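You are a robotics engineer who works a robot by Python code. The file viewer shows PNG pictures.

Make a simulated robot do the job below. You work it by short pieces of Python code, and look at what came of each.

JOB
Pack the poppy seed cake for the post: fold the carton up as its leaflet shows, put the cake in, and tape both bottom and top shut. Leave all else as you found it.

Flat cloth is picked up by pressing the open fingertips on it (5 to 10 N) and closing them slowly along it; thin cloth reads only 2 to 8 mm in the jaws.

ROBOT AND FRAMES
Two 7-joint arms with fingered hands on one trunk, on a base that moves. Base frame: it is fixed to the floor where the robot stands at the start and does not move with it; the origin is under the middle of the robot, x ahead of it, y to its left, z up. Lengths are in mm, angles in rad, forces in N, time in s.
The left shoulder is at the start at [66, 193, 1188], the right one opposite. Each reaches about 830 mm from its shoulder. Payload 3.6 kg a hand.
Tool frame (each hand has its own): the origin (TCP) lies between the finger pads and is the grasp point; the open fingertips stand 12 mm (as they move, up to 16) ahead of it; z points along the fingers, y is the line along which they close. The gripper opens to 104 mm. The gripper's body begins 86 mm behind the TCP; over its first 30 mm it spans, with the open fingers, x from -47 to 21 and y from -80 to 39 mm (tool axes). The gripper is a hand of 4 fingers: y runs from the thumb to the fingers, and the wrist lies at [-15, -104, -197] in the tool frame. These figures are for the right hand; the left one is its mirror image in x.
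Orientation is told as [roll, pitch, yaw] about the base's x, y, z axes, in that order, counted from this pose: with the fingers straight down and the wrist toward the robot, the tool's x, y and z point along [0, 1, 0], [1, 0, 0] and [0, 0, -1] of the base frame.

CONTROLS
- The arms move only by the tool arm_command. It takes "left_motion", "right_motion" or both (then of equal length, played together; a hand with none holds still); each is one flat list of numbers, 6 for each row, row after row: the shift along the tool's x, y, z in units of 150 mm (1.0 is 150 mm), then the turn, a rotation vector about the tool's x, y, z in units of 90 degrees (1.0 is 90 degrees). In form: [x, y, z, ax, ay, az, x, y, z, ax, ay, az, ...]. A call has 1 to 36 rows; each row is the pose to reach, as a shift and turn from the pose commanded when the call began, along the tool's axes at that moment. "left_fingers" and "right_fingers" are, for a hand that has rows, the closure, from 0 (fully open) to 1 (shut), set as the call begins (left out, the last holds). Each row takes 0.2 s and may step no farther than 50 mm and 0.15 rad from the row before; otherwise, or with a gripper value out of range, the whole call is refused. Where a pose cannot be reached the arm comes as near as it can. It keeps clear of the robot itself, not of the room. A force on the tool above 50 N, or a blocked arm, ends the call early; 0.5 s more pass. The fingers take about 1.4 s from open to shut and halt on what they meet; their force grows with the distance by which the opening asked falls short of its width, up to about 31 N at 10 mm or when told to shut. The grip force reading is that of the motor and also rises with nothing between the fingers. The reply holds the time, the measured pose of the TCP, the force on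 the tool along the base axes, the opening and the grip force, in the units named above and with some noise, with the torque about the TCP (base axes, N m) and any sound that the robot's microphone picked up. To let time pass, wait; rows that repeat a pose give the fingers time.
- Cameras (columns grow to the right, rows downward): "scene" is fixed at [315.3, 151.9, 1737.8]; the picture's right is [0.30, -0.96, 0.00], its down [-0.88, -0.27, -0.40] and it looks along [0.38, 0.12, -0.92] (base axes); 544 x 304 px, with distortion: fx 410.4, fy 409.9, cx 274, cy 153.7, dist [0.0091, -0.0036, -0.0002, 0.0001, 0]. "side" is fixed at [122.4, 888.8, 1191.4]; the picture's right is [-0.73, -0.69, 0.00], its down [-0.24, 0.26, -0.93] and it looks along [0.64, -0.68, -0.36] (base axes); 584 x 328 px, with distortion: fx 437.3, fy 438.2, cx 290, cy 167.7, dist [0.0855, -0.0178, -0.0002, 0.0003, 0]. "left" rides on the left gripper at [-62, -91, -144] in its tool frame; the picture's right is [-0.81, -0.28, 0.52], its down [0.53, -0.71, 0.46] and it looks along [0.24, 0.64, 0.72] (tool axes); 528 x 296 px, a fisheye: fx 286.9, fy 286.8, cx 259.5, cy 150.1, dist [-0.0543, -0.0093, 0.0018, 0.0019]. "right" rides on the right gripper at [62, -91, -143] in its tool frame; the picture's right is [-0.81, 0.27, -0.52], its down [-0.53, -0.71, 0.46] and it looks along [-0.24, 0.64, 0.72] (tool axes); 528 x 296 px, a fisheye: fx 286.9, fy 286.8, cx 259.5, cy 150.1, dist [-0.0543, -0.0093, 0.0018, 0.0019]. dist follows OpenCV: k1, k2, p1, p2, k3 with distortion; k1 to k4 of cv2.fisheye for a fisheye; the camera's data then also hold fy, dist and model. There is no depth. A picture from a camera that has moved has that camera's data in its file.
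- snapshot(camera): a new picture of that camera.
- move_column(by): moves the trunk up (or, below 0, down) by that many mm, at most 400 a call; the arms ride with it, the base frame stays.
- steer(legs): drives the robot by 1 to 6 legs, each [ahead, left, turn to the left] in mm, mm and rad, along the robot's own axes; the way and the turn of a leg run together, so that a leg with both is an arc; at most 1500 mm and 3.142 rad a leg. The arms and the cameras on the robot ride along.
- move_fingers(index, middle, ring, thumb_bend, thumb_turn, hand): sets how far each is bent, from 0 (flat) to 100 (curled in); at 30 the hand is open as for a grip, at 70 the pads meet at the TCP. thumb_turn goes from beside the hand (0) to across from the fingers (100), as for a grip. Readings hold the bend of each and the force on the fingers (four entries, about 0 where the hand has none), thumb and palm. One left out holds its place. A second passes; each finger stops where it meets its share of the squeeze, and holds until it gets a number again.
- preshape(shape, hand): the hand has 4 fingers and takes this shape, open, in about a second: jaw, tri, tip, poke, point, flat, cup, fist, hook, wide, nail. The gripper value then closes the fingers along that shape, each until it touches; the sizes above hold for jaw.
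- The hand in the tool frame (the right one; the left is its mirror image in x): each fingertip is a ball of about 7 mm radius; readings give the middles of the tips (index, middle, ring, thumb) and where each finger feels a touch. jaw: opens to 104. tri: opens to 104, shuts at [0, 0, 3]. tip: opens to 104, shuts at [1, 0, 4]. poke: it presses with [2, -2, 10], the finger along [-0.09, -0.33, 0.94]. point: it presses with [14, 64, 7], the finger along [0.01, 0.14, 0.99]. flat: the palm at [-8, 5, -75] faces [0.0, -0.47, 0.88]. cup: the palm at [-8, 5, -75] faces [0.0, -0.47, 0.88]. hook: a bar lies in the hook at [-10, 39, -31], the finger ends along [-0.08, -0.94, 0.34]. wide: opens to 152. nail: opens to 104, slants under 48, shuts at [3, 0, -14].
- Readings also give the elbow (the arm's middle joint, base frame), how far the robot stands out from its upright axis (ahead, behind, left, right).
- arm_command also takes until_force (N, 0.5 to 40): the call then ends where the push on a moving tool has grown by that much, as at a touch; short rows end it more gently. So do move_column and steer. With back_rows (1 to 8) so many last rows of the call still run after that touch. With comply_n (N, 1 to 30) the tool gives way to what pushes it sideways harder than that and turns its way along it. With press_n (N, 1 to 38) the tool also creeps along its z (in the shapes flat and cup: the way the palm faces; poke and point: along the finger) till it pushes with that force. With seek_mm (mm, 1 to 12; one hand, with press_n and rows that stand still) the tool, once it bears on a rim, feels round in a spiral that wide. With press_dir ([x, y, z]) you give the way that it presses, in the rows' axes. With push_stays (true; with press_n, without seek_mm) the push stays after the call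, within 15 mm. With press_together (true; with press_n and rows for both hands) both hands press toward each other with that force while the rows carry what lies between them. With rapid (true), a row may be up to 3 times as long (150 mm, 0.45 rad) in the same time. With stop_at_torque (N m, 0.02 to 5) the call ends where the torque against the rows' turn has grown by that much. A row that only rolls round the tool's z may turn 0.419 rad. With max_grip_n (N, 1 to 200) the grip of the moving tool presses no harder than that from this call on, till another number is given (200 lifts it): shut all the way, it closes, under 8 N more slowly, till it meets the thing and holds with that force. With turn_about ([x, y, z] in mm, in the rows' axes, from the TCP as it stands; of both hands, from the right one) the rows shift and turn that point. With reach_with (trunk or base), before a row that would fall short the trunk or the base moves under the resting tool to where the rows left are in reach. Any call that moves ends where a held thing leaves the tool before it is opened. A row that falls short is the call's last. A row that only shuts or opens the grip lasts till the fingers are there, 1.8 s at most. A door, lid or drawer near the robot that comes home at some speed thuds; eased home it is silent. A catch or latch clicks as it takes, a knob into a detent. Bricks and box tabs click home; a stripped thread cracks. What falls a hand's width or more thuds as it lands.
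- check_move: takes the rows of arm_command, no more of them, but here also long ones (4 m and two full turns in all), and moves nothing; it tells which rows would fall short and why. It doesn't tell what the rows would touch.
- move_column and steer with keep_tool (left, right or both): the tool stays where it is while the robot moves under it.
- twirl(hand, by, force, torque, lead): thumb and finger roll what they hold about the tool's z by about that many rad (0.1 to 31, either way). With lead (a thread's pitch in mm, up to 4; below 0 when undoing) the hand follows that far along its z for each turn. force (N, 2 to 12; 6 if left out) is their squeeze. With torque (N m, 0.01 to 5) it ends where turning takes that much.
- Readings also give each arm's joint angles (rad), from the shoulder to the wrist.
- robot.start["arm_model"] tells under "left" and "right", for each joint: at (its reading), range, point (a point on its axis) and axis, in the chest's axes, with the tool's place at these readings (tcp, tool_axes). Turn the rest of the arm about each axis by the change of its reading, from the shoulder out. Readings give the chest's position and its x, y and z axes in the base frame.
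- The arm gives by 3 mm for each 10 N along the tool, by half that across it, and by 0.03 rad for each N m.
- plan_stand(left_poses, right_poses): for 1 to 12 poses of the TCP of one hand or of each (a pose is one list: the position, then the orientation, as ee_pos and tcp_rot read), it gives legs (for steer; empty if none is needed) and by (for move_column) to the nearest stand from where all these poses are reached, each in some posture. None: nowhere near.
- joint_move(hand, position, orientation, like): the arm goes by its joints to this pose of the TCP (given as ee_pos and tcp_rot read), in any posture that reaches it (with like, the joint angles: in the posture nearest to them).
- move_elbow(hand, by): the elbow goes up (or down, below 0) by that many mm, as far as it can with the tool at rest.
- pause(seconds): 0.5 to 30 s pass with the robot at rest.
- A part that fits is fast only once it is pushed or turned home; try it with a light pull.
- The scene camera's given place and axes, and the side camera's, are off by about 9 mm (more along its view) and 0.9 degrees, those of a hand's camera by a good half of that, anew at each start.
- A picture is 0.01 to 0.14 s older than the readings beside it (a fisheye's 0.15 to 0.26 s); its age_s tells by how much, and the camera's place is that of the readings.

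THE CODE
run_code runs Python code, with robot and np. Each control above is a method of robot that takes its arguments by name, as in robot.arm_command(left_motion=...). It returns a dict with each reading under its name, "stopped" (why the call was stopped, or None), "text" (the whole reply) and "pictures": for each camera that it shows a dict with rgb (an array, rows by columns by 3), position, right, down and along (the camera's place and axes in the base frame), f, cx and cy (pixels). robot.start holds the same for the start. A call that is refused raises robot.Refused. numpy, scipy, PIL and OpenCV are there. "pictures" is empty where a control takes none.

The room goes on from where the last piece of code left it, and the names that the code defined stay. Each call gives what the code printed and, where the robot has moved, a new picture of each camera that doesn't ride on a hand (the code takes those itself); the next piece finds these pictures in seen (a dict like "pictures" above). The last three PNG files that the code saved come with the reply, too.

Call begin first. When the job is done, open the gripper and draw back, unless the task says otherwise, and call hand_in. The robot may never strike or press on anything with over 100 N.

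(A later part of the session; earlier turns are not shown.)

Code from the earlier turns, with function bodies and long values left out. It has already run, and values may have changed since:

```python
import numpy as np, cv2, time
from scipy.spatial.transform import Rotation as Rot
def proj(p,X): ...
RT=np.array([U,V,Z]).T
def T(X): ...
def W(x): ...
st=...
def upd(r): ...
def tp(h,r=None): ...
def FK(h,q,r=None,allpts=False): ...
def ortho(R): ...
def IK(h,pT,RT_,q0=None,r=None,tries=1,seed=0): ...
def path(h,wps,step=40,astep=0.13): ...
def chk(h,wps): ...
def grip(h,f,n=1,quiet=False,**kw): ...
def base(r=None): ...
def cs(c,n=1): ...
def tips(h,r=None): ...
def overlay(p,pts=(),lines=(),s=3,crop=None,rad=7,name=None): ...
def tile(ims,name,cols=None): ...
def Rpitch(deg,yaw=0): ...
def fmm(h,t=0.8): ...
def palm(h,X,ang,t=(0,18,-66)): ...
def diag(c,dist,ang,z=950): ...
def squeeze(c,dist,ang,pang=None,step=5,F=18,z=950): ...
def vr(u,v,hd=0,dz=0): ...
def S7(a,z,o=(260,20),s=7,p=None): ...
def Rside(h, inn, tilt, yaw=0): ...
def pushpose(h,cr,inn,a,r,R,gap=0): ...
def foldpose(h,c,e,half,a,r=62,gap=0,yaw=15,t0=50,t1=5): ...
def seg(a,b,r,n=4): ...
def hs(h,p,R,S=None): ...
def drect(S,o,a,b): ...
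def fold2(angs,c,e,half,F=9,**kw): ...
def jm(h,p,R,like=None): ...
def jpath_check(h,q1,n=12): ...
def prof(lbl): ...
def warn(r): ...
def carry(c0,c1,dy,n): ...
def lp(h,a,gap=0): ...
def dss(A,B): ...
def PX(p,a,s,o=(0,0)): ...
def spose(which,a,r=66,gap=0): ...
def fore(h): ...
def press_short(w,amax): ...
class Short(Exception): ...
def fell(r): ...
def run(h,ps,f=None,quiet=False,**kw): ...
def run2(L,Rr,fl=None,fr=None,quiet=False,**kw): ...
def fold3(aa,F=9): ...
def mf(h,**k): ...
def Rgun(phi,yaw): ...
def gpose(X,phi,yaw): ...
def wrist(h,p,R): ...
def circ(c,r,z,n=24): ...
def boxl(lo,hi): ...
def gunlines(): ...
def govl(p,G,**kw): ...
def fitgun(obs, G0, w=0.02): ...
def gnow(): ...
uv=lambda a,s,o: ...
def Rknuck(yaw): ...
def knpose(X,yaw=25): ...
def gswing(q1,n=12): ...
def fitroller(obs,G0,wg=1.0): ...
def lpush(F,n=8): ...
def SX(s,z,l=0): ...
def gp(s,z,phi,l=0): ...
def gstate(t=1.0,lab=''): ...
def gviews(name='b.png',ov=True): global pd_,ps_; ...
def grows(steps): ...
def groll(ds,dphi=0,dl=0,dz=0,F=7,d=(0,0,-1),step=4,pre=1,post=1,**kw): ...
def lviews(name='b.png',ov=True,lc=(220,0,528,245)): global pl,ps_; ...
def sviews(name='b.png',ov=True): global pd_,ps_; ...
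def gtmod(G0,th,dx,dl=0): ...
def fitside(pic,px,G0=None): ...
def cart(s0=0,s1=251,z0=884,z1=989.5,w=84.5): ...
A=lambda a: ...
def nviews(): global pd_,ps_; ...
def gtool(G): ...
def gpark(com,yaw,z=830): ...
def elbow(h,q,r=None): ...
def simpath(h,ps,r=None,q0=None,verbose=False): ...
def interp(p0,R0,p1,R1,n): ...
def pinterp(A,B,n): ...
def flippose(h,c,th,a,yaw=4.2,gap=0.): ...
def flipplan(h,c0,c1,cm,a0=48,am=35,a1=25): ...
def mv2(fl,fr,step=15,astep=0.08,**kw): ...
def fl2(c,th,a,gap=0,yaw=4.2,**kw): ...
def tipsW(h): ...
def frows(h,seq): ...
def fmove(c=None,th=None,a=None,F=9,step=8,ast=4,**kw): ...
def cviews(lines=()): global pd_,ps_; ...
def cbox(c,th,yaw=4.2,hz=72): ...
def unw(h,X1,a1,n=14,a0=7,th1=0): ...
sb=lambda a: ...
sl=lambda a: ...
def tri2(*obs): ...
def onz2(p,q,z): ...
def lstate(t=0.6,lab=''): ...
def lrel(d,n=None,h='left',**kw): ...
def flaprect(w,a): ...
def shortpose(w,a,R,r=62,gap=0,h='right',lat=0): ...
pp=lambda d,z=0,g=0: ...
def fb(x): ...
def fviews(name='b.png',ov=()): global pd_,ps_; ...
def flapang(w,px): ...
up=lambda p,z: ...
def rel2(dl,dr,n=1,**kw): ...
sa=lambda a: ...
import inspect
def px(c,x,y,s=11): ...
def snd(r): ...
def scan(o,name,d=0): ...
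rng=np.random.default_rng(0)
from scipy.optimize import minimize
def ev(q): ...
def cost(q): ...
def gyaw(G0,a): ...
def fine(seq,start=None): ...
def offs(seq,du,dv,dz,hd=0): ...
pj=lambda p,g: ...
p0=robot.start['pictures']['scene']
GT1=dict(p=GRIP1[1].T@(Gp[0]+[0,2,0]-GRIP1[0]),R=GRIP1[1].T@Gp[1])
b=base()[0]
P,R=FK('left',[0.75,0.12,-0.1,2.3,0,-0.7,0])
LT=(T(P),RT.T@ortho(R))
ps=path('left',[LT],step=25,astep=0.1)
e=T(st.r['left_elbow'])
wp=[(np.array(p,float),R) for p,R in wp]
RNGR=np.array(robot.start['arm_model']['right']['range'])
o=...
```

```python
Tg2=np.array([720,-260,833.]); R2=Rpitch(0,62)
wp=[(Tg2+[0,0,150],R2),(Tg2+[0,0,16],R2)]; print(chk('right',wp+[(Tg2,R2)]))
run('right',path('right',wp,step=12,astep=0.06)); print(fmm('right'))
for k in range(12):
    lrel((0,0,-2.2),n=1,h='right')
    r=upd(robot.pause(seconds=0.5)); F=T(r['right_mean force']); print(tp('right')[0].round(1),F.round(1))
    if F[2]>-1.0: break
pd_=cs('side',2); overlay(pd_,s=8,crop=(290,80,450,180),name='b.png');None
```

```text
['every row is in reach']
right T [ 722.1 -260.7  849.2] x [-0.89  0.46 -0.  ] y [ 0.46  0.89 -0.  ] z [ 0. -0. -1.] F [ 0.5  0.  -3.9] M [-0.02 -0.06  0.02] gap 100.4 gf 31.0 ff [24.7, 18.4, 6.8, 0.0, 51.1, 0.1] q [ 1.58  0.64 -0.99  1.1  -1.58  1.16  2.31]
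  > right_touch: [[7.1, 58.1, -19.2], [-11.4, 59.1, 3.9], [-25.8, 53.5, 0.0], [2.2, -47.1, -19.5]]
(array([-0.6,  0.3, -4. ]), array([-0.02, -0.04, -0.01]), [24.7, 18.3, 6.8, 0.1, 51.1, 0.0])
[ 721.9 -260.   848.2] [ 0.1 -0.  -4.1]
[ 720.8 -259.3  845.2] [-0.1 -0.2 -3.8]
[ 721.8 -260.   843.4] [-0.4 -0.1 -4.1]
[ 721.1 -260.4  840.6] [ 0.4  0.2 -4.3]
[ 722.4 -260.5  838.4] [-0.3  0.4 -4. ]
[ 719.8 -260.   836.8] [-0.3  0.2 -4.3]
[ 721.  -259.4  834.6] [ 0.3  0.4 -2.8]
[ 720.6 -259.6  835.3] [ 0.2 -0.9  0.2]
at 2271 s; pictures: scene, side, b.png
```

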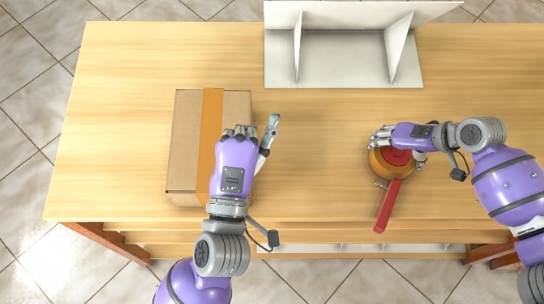

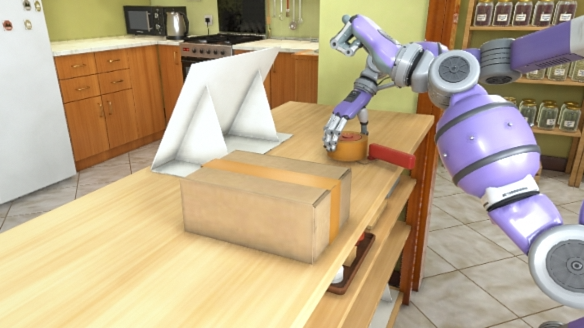

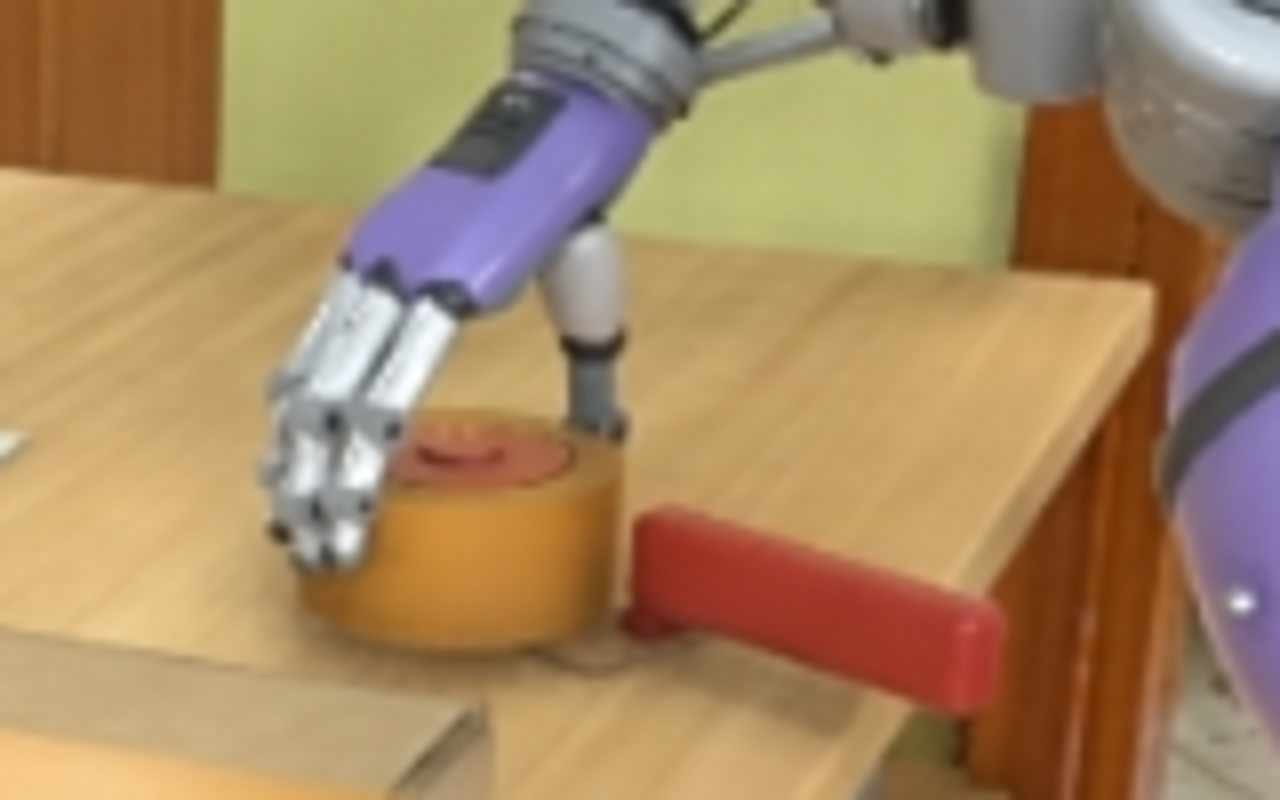

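```python
GRIP2=tp('right')
for f_ in (0.3,0.15,0): grip('right',f_,n=4,quiet=True)
P,R=tp('right'); run('right',path('right',[(P+[0,0,120],R)],step=15),quiet=True)
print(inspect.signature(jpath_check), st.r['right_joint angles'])
qa=np.array([1.0,0.45,-0.5,1.9,-0.9,0.5,1.7]); qb=np.array([1.0,0.45,-0.5,1.9,0.9,-0.7,-0.1])
def fkT(h,q):
    P,R=FK(h,q); return T(P),RT.T@ortho(R)
qc=IK('right',Tg2+[0,0,120],R2,q0=np.array(st.r['right_joint angles'])+[0,0,0,0,np.pi,-2*st.r['right_joint angles'][5],-np.pi])[0]; print(qc)
q0=np.array(st.r['right_joint angles']); qc=qc[1]
for t in np.linspace(0,1,9):
    q=q0+(qc-q0)*t; p,R=fkT('right',q); print(q.round(2),p.round(),R[:,2].round(2))
for q in (qa,qb): p,R=fkT('right',q); print(q,p.round(),R[:,2].round(2),R[:,1].round(2))
```

```text
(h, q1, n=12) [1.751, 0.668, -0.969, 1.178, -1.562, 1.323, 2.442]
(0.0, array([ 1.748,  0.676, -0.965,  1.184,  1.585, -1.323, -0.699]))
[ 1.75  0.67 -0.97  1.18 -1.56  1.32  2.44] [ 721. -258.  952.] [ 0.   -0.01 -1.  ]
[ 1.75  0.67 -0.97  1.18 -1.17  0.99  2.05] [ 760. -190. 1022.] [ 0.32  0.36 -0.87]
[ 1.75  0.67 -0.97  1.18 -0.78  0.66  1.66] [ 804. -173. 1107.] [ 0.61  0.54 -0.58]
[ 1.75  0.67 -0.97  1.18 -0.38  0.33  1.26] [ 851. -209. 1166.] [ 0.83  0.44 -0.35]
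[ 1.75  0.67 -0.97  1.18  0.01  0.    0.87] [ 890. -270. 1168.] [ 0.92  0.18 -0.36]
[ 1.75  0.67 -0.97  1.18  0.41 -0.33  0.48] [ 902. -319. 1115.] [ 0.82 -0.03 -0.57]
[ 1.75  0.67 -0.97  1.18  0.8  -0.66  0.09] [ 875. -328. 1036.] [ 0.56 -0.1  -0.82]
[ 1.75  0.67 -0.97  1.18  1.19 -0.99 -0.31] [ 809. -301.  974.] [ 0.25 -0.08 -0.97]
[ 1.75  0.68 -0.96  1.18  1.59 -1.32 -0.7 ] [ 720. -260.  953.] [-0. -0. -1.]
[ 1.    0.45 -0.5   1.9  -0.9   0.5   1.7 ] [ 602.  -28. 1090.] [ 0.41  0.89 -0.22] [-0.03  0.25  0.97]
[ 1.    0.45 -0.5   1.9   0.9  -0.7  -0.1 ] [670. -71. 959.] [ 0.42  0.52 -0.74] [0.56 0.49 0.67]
at 2279 s; pictures: scene, side
```

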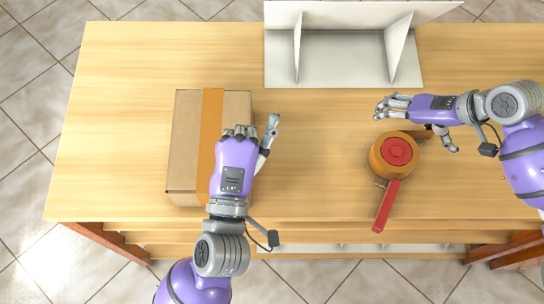

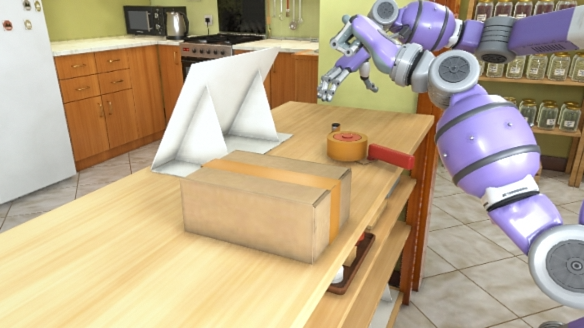

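```python
PF=np.array([600,-290,1010.]); print(chk('right',[(PF,R2)]))
run('right',path('right',[(PF,R2)],step=20),quiet=True)
upd(robot.preshape(shape='fist',hand='right'))
q0=np.array(st.r['right_joint angles']); e,qc=IK('right',PF,R2,q0=q0+[0,0,0,0,np.pi,-2*q0[5],-np.pi])[0]; print(q0,qc,e)
sw=np.array([fkT('right',q0+(qc-q0)*t)[0] for t in np.linspace(0,1,13)]); print(sw.round())
if e<1 and sw[:,0].max()<830 and sw[:,1].max()<-110 and sw[:,2].min()>960:
    jm('right',PF,R2,qc)
```

```text
['every row is in reach']
[ 1.655  1.061 -0.855  1.787 -1.435  1.353  2.71 ] [ 1.662  1.055 -0.856  1.777  1.709 -1.362 -0.431] 0.0
[[ 599. -290. 1009.]
 [ 606. -234. 1051.]
 [ 618. -196. 1107.]
 [ 637. -182. 1168.]
 [ 665. -191. 1220.]
 [ 700. -218. 1250.]
 [ 735. -254. 1253.]
 [ 762. -287. 1226.]
 [ 771. -310. 1178.]
 [ 758. -318. 1121.]
 [ 721. -313. 1068.]
 [ 666. -301. 1029.]
 [ 600. -290. 1010.]]
right T [ 599.8 -289.5 1011.1] x [-0.88  0.47 -0.  ] y [ 0.47  0.88 -0.  ] z [-0. -0. -1.] F [ 0.2  0.4 -0.4] M [-0.01  0.    0.03] gap 0.3 gf 0.1 ff [0.0, 0.1, 0.0, 0.0, 0.0, 0.0] q [ 1.68  1.06 -0.87  1.78  1.72 -1.36 -0.43]
at 2287 s; pictures: scene, side
```

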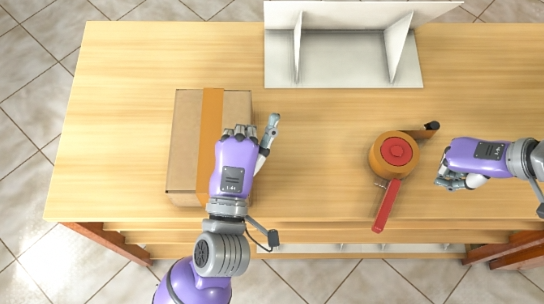

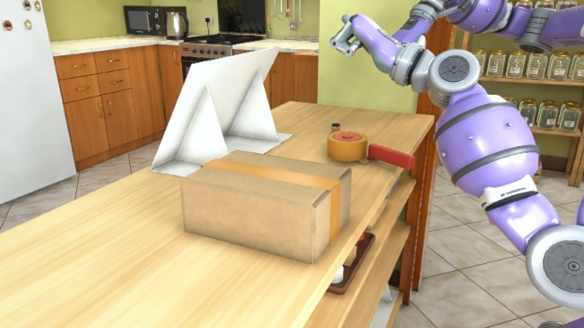

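```python
ps_=cs('scene',3)
G2=(GRIP2[0]+GRIP2[1]@GT1['p'],GRIP2[1]@GT1['R'])
i1=govl(ps_,G2,s=6,crop=(340,100,480,250))
upd(robot.preshape(shape='wide',hand='right')); grip('right',0,n=3,quiet=True)
Tg2=np.array([720.5,-259,833.])
run('right',path('right',[(Tg2+[0,0,140],R2),(Tg2+[0,0,58],R2)],step=20,astep=0.1),quiet=True)
run('right',path('right',[(Tg2,R2)],step=8),until_force=3)
grip('right',1,n=9,max_grip_n=200); print(st.r['right_finger_gap'], st.r['right_gripper_force'], st.r.get('right_touch'))
GRIP3=tp('right')
lrel((0,0,18),n=5,h='right'); print(fmm('right',1.5))
pr2=cs('right',2); tile([i1,govl(pr2,(tp('right')[0]+tp('right')[1]@GT1['p'],tp('right')[1]@GT1['R']),s=1.85)],'a.png')
wp=[(Tg2+[0,0,160],R2),(np.array([720,-220,1000.]),Rpitch(0,1))]; print(chk('right',wp)); o=simpath('right',fine(wp)[::5],verbose=True)
```

```text
right T [ 719.6 -261.   834.9] x [-0.88  0.47 -0.  ] y [ 0.47  0.88 -0.  ] z [-0. -0. -1.] F [-0.5  0.6 -0.3] M [ 0.01  0.01 -0.02] gap 152.1 gf 0.1 ff [0.1, 0.0, 0.0, 0.0, 0.0, 0.1] q [ 1.56  0.62 -0.97  1.08  1.54 -1.15 -0.86]
right T [ 719.9 -261.1  834.9] x [-0.88  0.47  0.  ] y [ 0.47  0.88 -0.  ] z [-0. -0. -1.] F [ 0.3 -2.   2.6] M [ 0.06 -0.03  0.02] gap 104.1 gf 30.7 ff [19.1, 11.8, 1.8, 0.0, 34.8, 0.1] q [ 1.56  0.62 -0.96  1.08  1.55 -1.15 -0.86]
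  > right_touch: [[6.7, 59.7, -19.2], [-11.2, 59.4, 0.9], [-24.8, 55.5, -0.5], [1.5, -45.4, -19.8]]
104.1 30.7 [[6.7, 59.7, -19.2], [-11.2, 59.4, 0.9], [-24.8, 55.5, -0.5], [1.5, -45.4, -19.8]]
(array([-0.8,  0.2, -4. ]), array([ 0.  , -0.03,  0.01]), [18.8, 12.0, 1.7, 0.0, 33.5, 0.0])
['every row is in reach']
0.0 [ 1.61  0.64 -0.99  1.11  1.57 -1.18 -0.82] [ 406. -431. 1050.]
0.0 [ 1.7   0.67 -0.97  1.17  1.58 -1.27 -0.73] [ 411. -438. 1075.]
0.0 [ 1.8   0.67 -0.96  1.18  1.59 -1.37 -0.67] [ 417. -438. 1102.]
0.0 [ 1.81  0.71 -0.97  1.31  1.49 -1.31 -0.39] [ 411. -448. 1104.]
0.0 [ 1.8   0.73 -0.99  1.45  1.32 -1.27 -0.03] [ 407. -453. 1102.]
0.0 [ 1.8   0.72 -1.02  1.55  1.14 -1.31  0.32] [ 409. -450. 1101.]
0.0 [ 1.81  0.68 -1.04  1.61  0.97 -1.41  0.63] [ 416. -440. 1101.]
at 2301 s; pictures: scene, side, a.png
```

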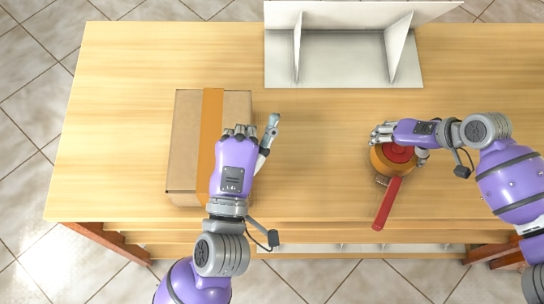

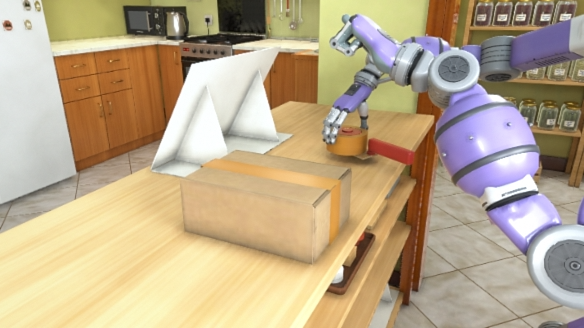

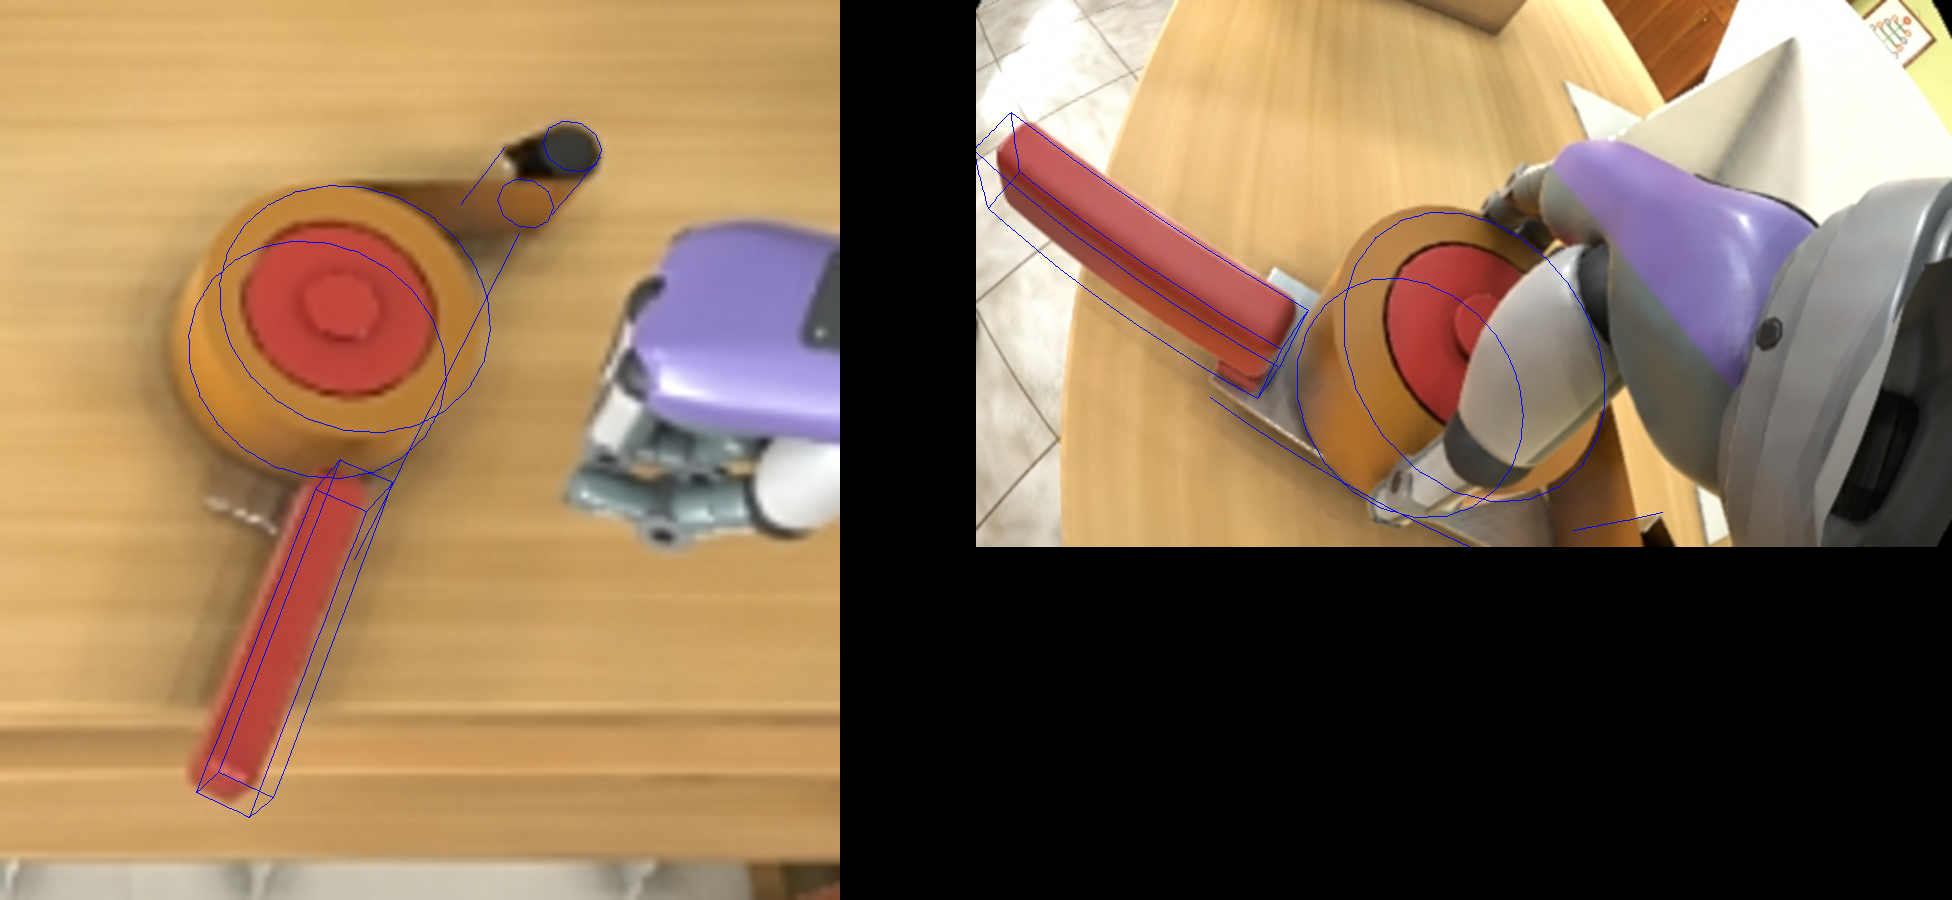

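```python
wp=[(Tg2+[0,0,170],R2),(np.array([715,-225,1015.]),Rpitch(0,1))]
run('right',path('right',wp,step=14,astep=0.07)); print(T(st.r['right_elbow']),st.r['stands out'])
r=upd(robot.steer(legs=[[0,405,0]])); warn(r); print(base()); print(fmm('right',0.6))
b,h0=base(); print(T(st.r['left_elbow']),tp('left')[0],tp('right')[0])
```

```text
right T [ 715.8 -226.5 1017.5] x [-0.02  1.   -0.  ] y [1.   0.02 0.  ] z [ 0. -0. -1.] F [-0.4 -0.2 -3.9] M [-0.04  0.02  0.  ] gap 103.0 gf 31.1 ff [16.7, 12.1, 2.2, 0.1, 31.7, 0.0] q [ 1.86  0.68 -1.08  1.65  0.93 -1.5   0.82]
  > right_touch: [[7.1, 60.5, -17.9], [-11.0, 60.5, 0.8], [-25.0, 54.6, -0.5], [0.6, -45.2, -20.0]]
[ 419.068 -438.677 1118.7  ] [703.0, 260.0, 388.0, 444.0]
(array([ 87.72 , 338.072]), -0.0007000000000000339)
(array([-0.3, -0.6, -3.9]), array([-0.03,  0.01,  0.03]), [13.6, 12.7, 2.2, 0.1, 28.9, 0.1])
[269.329 652.783 893.7  ] [ 669.403  487.291 1101.   ] [ 711.949  180.243 1015.7  ]
at 2312 s; pictures: scene, side
```

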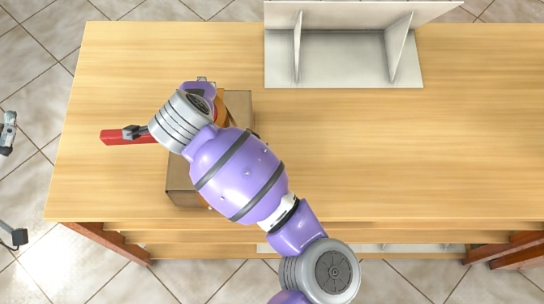

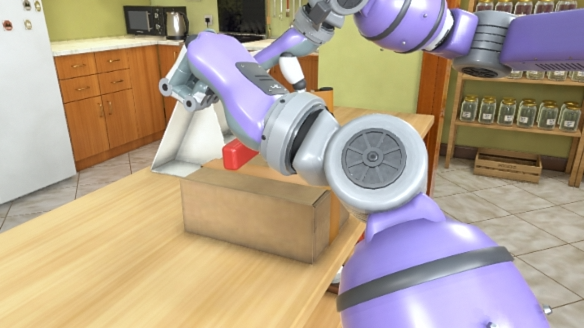

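```python
grip('right',1,n=2,quiet=True)
r=upd(robot.steer(legs=[[132,0,0]])); warn(r); print(base(),fmm('right',0.6)); print(tp('right')[0],T(st.r['chest position']))
r=upd(robot.move_column(by=-62,keep_tool='right')); warn(r); print(tp('right')[0],T(st.r['chest position']),T(st.r['left_elbow']),tp('left')[0])
TF=np.array([984,216,833.]); RF=Rpitch(0,1)
wp=[(np.array([965,216,990.]),RF),(TF+[0,0,100],RF),(TF,RF)]
print(chk('right',wp)); o=simpath('right',fine(wp)[::3],verbose=True)
```

```text
(array([218.38 , 335.481]), 0.0042999999999999705) (array([-0.4,  0.2, -4.2]), array([-0.01,  0.06,  0.02]), [12.3, 13.2, 3.3, 0.0, 29.2, 0.0])
[ 843.728  179.923 1016.3  ] [ 275.271  336.008 1167.2  ]
[ 843.088  178.865 1017.3  ] [ 284.474  334.63  1107.9  ] [398.767 600.854 811.2  ] [ 800.321  485.876 1038.9  ]
['every row is in reach']
0.0 [ 2.03  0.62 -1.02  1.58  0.98 -1.61  0.76] [ 570.  -19. 1082.]
0.0 [ 2.04  0.53 -1.05  1.41  0.95 -1.54  0.7 ] [ 583.    5. 1084.]
0.0 [ 2.07  0.44 -1.07  1.21  0.93 -1.47  0.63] [ 596.   34. 1089.]
0.0 [ 2.1   0.32 -1.08  0.97  0.92 -1.37  0.53] [ 606.   69. 1097.]
0.0 [ 2.09  0.26 -1.09  0.83  0.91 -1.29  0.48] [ 610.   88. 1094.]
0.0 [ 2.06  0.23 -1.1   0.75  0.9  -1.22  0.46] [ 612.   98. 1083.]
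0.0 [ 2.01  0.22 -1.11  0.73  0.88 -1.16  0.46] [ 611.  100. 1068.]
0.0 [ 1.95  0.22 -1.12  0.73  0.86 -1.11  0.47] [ 609.  100. 1052.]
0.0 [ 1.91  0.21 -1.14  0.7   0.85 -1.04  0.48] [ 607.  104. 1036.]
at 2316 s; pictures: scene, side
```

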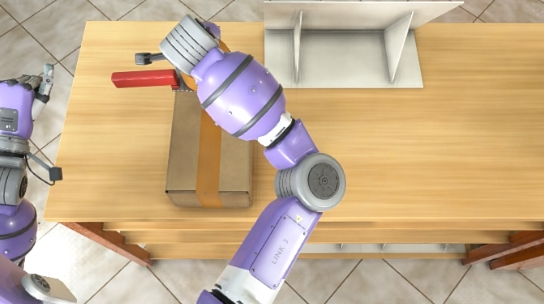

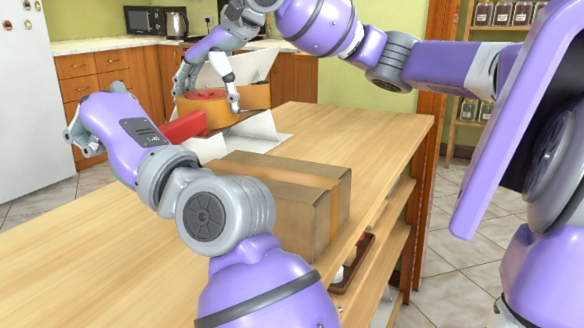

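```python
wp=[(np.array([970,216,990.]),RF),(TF+[0,0,100],RF),(TF+[0,0,18],RF)]
run('right',path('right',wp,step=14,astep=0.07)); print(fore('right').round())
ps_=cs('scene',3); pr2=cs('right',2); G=(tp('right')[0]+tp('right')[1]@GT1['p'],tp('right')[1]@GT1['R']); print(G[0],G[0]+G[1]@[104,55,0],G[0]+G[1]@[295,27,0])
q0_=dict(ps_); q0_['rgb']=p0['rgb']
print('orig',onz2(q0_,np.array([686,194])/3.4-0.5,856),onz2(q0_,np.array([823,249])/3.4-0.5,856),onz2(q0_,np.array([436,242])/3.4-0.5,847))
G0_=(G[0]-[0,0,18],G[1])
tile([govl(q0_,G0_,s=5.5,crop=(110,10,280,130)),overlay(ps_,s=5.5,crop=(110,10,280,130))],'a.png'); overlay(pr2,s=2.5,name='b.png');None
```

```text
right T [984.7 216.3 851.5] x [-0.02  1.   -0.  ] y [1.   0.02 0.  ] z [ 0. -0. -1.] F [ 0.1  0.6 -4.6] M [-0.03  0.03  0.  ] gap 103.2 gf 30.8 ff [13.0, 13.5, 3.5, 0.0, 29.3, 0.1] q [ 1.92  0.22 -1.13  0.72  0.84 -1.07  0.49]
  > right_touch: [[6.1, 59.9, -14.9], [-12.2, 59.1, 0.0], [-26.7, 55.3, 0.5], [1.0, -45.2, -19.0]]
[[ 881.  200. 1049.   52.]
 [ 826.  180. 1046.   55.]
 [ 785.  165. 1044.   68.]
 [ 744.  150. 1042.   68.]
 [ 702.  135. 1040.   55.]
 [ 661.  120. 1039.   48.]
 [ 606.  100. 1036.   60.]]
[938.164 104.41  849.19 ] [986.942 211.467 848.613] [947.74  400.485 847.963]
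orig [981.8 215.1 856. ] [934.9 110.9 856. ] [941.8 398.2 847. ]
at 2321 s; pictures: scene, side, a.png, b.png
```

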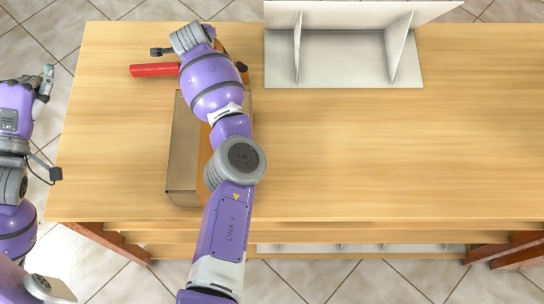

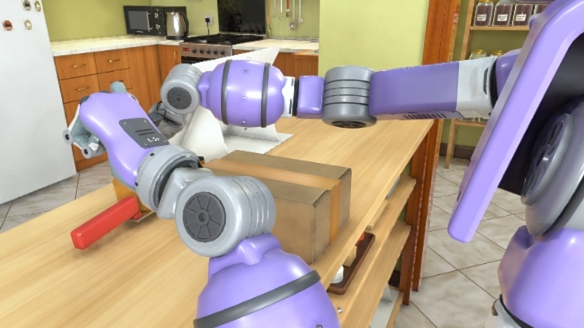

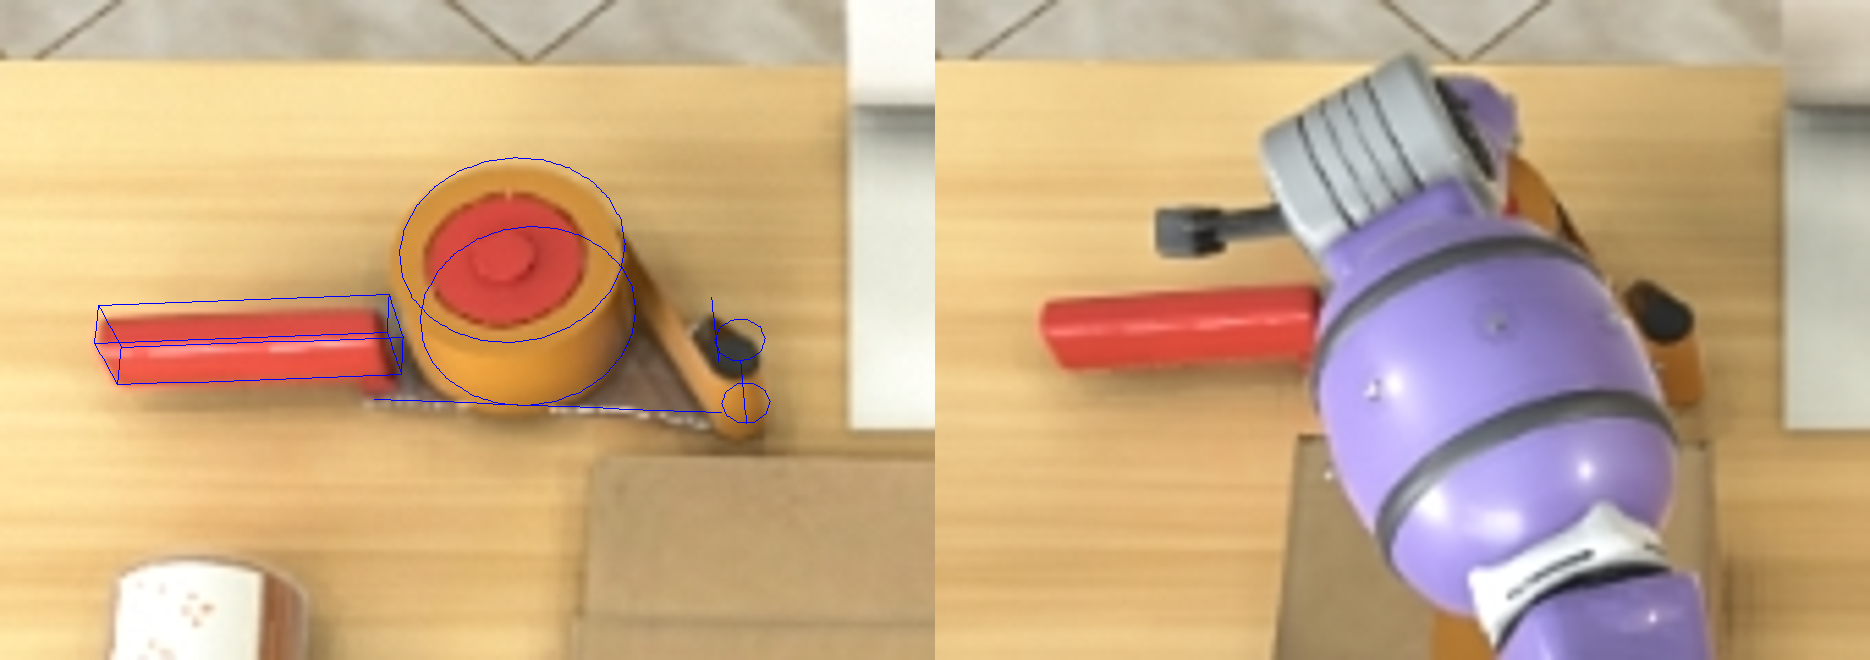

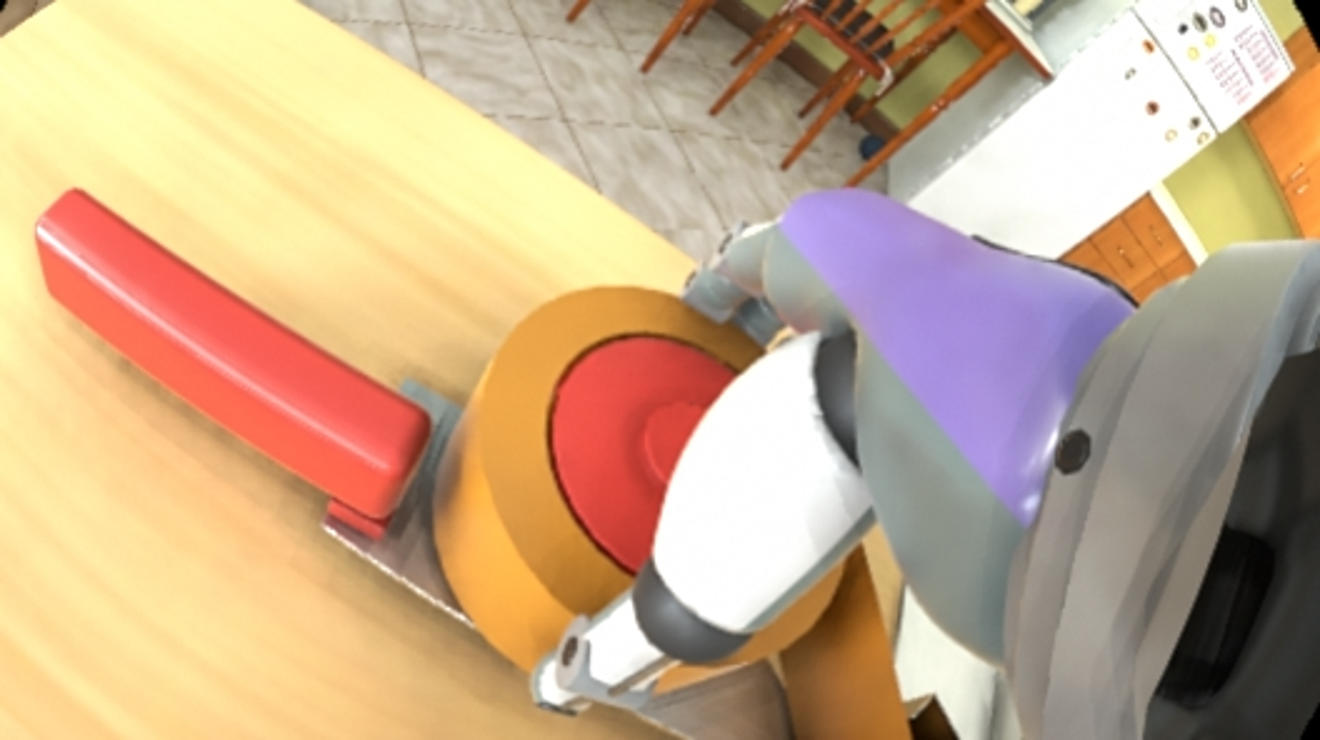

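```python
lrel((-4,1,-4),h='right')
for k in range(12):
    lrel((0,0,-2.2),n=1,h='right')
    r=upd(robot.pause(seconds=0.5)); F=T(r['right_mean force']); print(tp('right')[0].round(1),F.round(1))
    if F[2]>-1.0: break
assert F[2]>-1.0
for f_ in (0.3,0.15): grip('right',f_,n=4,quiet=True)
print(st.r['right_finger_gap'],tips('right').round(),st.r['right_finger forces'])
P,R=tp('right'); wp=[(P+[0,0,70],R),(P+[-10,0,150],R)]; print(chk('right',wp))
run('right',path('right',wp,step=10))
ps_=cs('scene',3); pr2=cs('right',2)
tile([overlay(q0_,s=5.5,crop=(110,10,280,130)),overlay(ps_,s=5.5,crop=(110,10,280,130))],'a.png'); overlay(pr2,s=2.5,name='b.png');None
```

```text
[981.  218.3 844.3] [-0.4  0.1 -4.4]
[980.4 219.5 842.1] [-0.1  0.  -3.8]
[980.7 219.  841.2] [ 0.3 -0.1 -2.1]
[979.9 218.4 837.3] [ 0.4 -0.5 -1.5]
[979.8 217.2 837. ] [-0.6 -0.9 -0.1]
129.7 [[1051.  226.  843.]
 [1052.  209.  842.]
 [1052.  193.  846.]
 [ 907.  218.  842.]] [0.0, 0.0, 0.1, 0.0, 0.1, 0.0]
['every row is in reach']
right T [970.9 219.3 985.6] x [-0.01  1.   -0.  ] y [1.   0.01 0.  ] z [ 0. -0. -1.] F [ 0.2  0.2 -1. ] M [-0.03  0.01 -0.02] gap 129.6 gf 0.1 ff [0.0, 0.1, 0.0, 0.0, 0.1, 0.1] q [ 2.1   0.24 -1.04  0.82  0.87 -1.33  0.47]
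at 2335 s; pictures: scene, side, a.png, b.png
```

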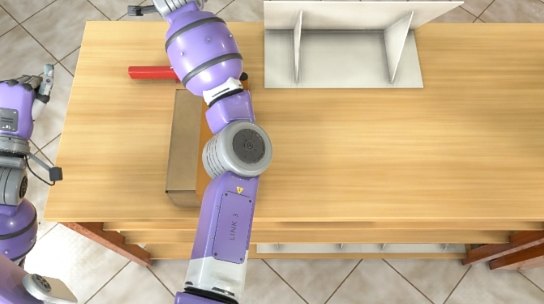

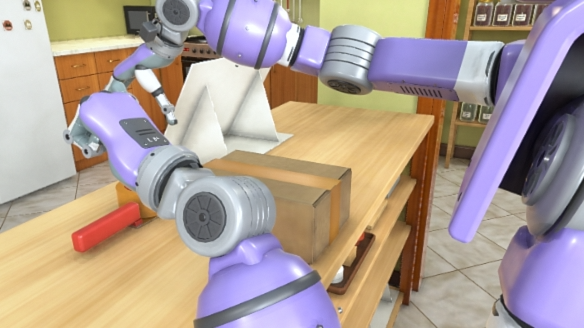

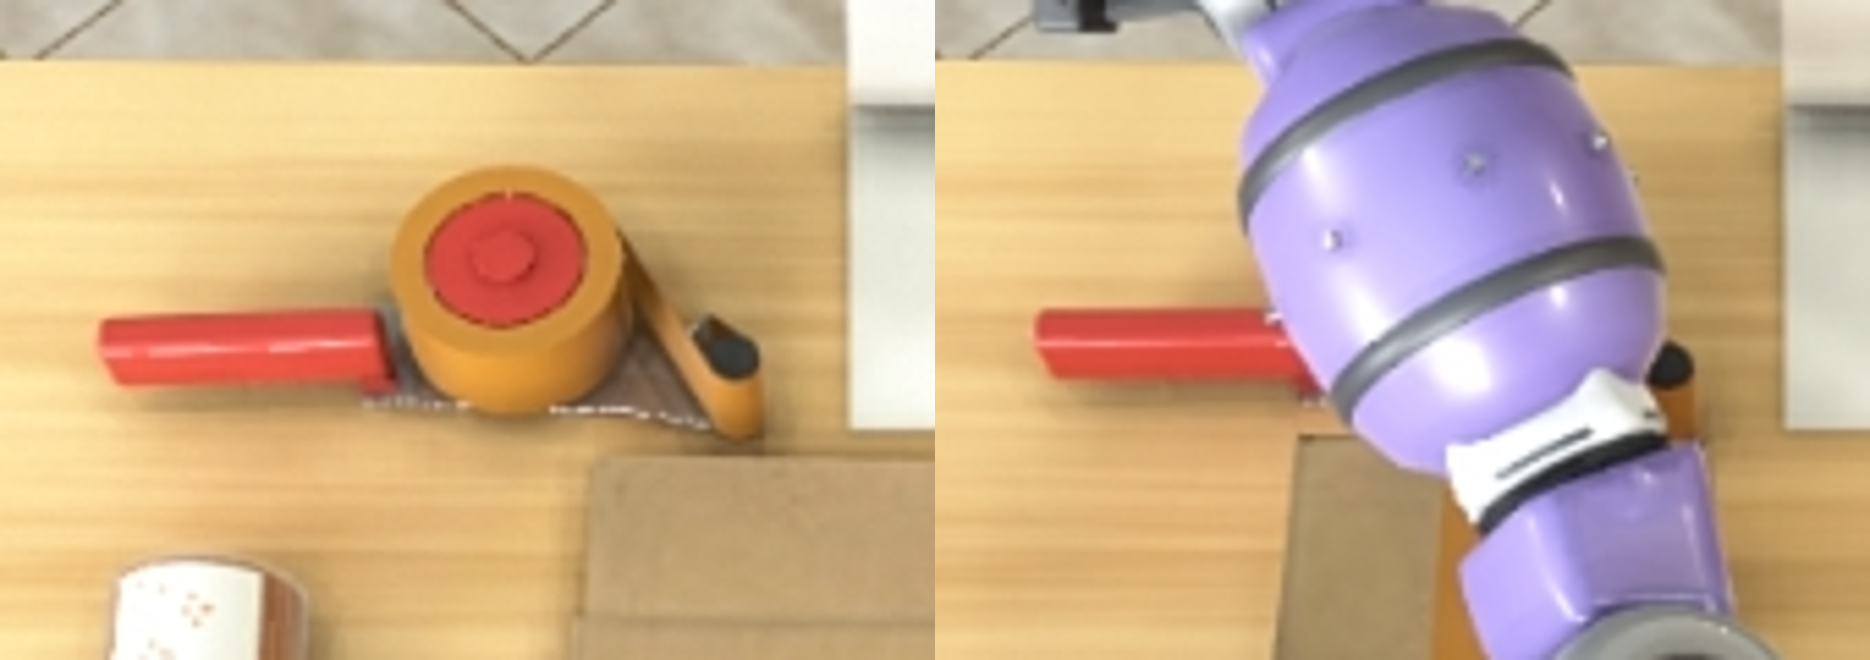

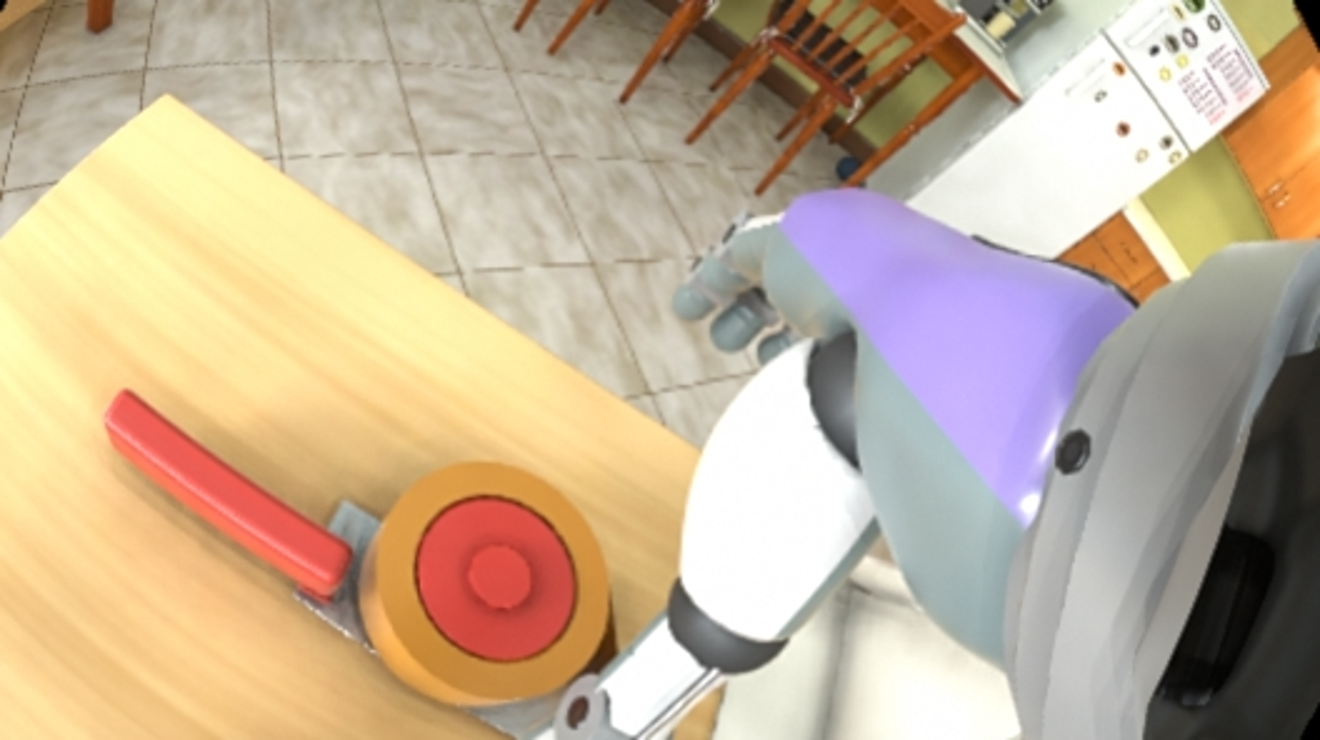

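```python
upd(robot.preshape(shape='fist',hand='right'))
q0=np.array(st.r['right_joint angles']); cposR=np.array([62,-91,-143.]); cRR=np.array([[-0.81,0.27,-0.52],[-0.53,-0.71,0.46],[-0.24,0.64,0.72]])
HPR=np.array([[0,0,-10],[0,45,-20],[0,-52,-20],[-47,0,-40],[28,0,-40],[-10,41,-80],[-15,-80,-110],[-15,-104,-197.]])
tg=np.array([855,171,862.])
def evr(q):
    p,R,pts=FK('right',q,allpts=True); p=T(p); R=RT.T@R; c=p+R@cposR; d=cRR@(R.T@(tg-c)); th=np.arctan2(np.hypot(d[0],d[1]),d[2]); ph=np.arctan2(d[1],d[0]); rr=287*th*(1-0.054*th**2)
    return p,R,c,np.array([259.5+rr*np.cos(ph),150+rr*np.sin(ph)]),p+HPR@R.T,T(pts[3])
def costr(q):
    p,R,c,px_,H,el=evr(q); v=c-tg; gr=v[0]/np.linalg.norm(v); pen=lambda x:np.sum(np.maximum(0,x)**2)
    return -100*gr+0.03*np.linalg.norm(v)+0.05*(pen(50-px_[0])+pen(px_[0]-200)+pen(50-px_[1])+pen(px_[1]-240))+0.1*(pen(140-H[:,1])+pen(955-H[:,2])+pen(1020-el[2]))+1.5*np.sum((q-q0)**2)+1000*(pen(RNGR[:,0]+0.15-q)+pen(q-RNGR[:,1]+0.15)+pen(0.35-q[3]))
best=[]
for k in range(8):
    s=minimize(costr,q0+rng.normal(0,0.5,7)*(k>0),method='BFGS',options=dict(maxiter=80)); p,R,c,px_,H,el=evr(s.x)
    best.append((s.fun,s.x)); print(round(s.fun,1),s.x.round(2),p.round(),c.round(),px_.round(),R[:,2].round(2),el.round(),'turn %.0f'%np.degrees(np.linalg.norm(Rot.from_matrix(tp('right')[1].T@R).as_rotvec())))
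```

```text
-21.9 [ 2.19 -0.07 -1.37  0.34  0.73 -1.87  1.17] [885. 175. 945.] [ 935.  303. 1062.] [201. 241.] [-0.33 -0.13 -0.93] [ 611.  195. 1115.] turn 63
-20.8 [ 2.17 -0.04 -1.17  0.36  0.61 -1.84  1.03] [889. 172. 946.] [ 932.  295. 1071.] [201. 240.] [-0.36 -0.09 -0.93] [ 612.  184. 1114.] turn 56
-20.6 [ 2.13 -0.08 -0.88  0.34  0.29 -1.87  0.99] [889. 173. 945.] [ 933.  297. 1069.] [201. 241.] [-0.36 -0.1  -0.93] [ 612.  192. 1109.] turn 57
-22.1 [ 2.2  -0.07 -1.49  0.35  0.84 -1.87  1.23] [884. 175. 945.] [ 936.  303. 1060.] [201. 241.] [-0.32 -0.14 -0.94] [ 611.  196. 1116.] turn 65
3.7 [ 2.29  0.16 -1.81  0.35  2.35 -1.58 -2.85] [924. 242. 959.] [ 912.  104. 1075.] [159.  49.] [ 0.56  0.37 -0.74] [ 612.  123. 1134.] turn 165
-20.7 [ 2.33 -0.06 -2.11  0.42  1.58 -1.87  1.54] [864. 181. 944.] [ 940.  290. 1066.] [201. 215.] [-0.3  -0.03 -0.95] [ 609.  189. 1138.] turn 77
-22.3 [ 2.23 -0.09 -1.72  0.34  1.05 -1.87  1.33] [881. 176. 945.] [ 938.  306. 1057.] [201. 240.] [-0.3  -0.16 -0.94] [ 609.  202. 1119.] turn 68
-22.2 [ 2.25 -0.1  -1.82  0.34  1.13 -1.87  1.39] [879. 177. 945.] [ 939.  307. 1055.] [201. 240.] [-0.28 -0.17 -0.94] [ 609.  205. 1120.] turn 71
at 2336 s; pictures: scene, side
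```

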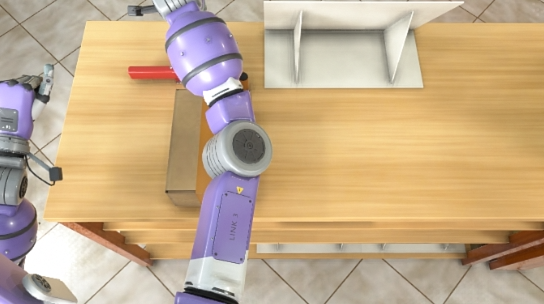

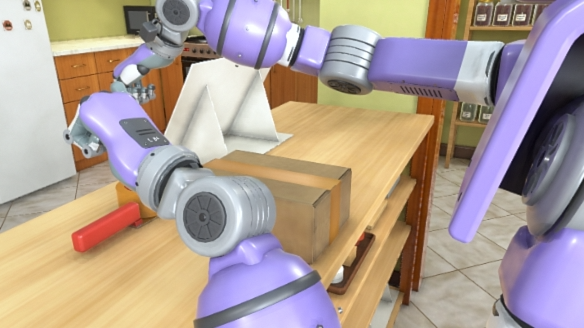

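```python
qv=best[1][1]; pv,Rv=fkT('right',qv); pv=pv+[-4,0,6]
print(chk('right',[(pv,Rv)])); ps=path('right',[(pv,Rv)],step=12,astep=0.08)
print(min((p+HPR@R.T)[:,2].min() for p,R in ps), min((p+HPR@R.T)[:,1].min() for p,R in ps))
run('right',ps,until_force=4)
pr2=cs('right',4); c=proj(pr2,W(tg))[0]; print(c)
overlay(pr2,s=3.4,name='a.png'); overlay(pr2,s=8,crop=(max(0,int(c[0])-100),170,int(c[0])+100,296),name='b.png');None
```

```text
['every row is in reach']
960.7690761862347 138.70907679637074
right T [885.3 171.6 952.7] x [ 0.71  0.61 -0.34] y [ 0.6  -0.78 -0.16] z [-0.36 -0.09 -0.93] F [-0.5  0.7 -0.1] M [ 0.03 -0.03 -0.03] gap 95.9 gf 0.0 ff [0.0, 0.0, 0.0, 0.0, 0.0, 0.0] q [ 2.16  0.02 -1.21  0.49  0.68 -1.9   1.07]
[191.768 228.793]
at 2341 s; pictures: scene, side, a.png, b.png
```

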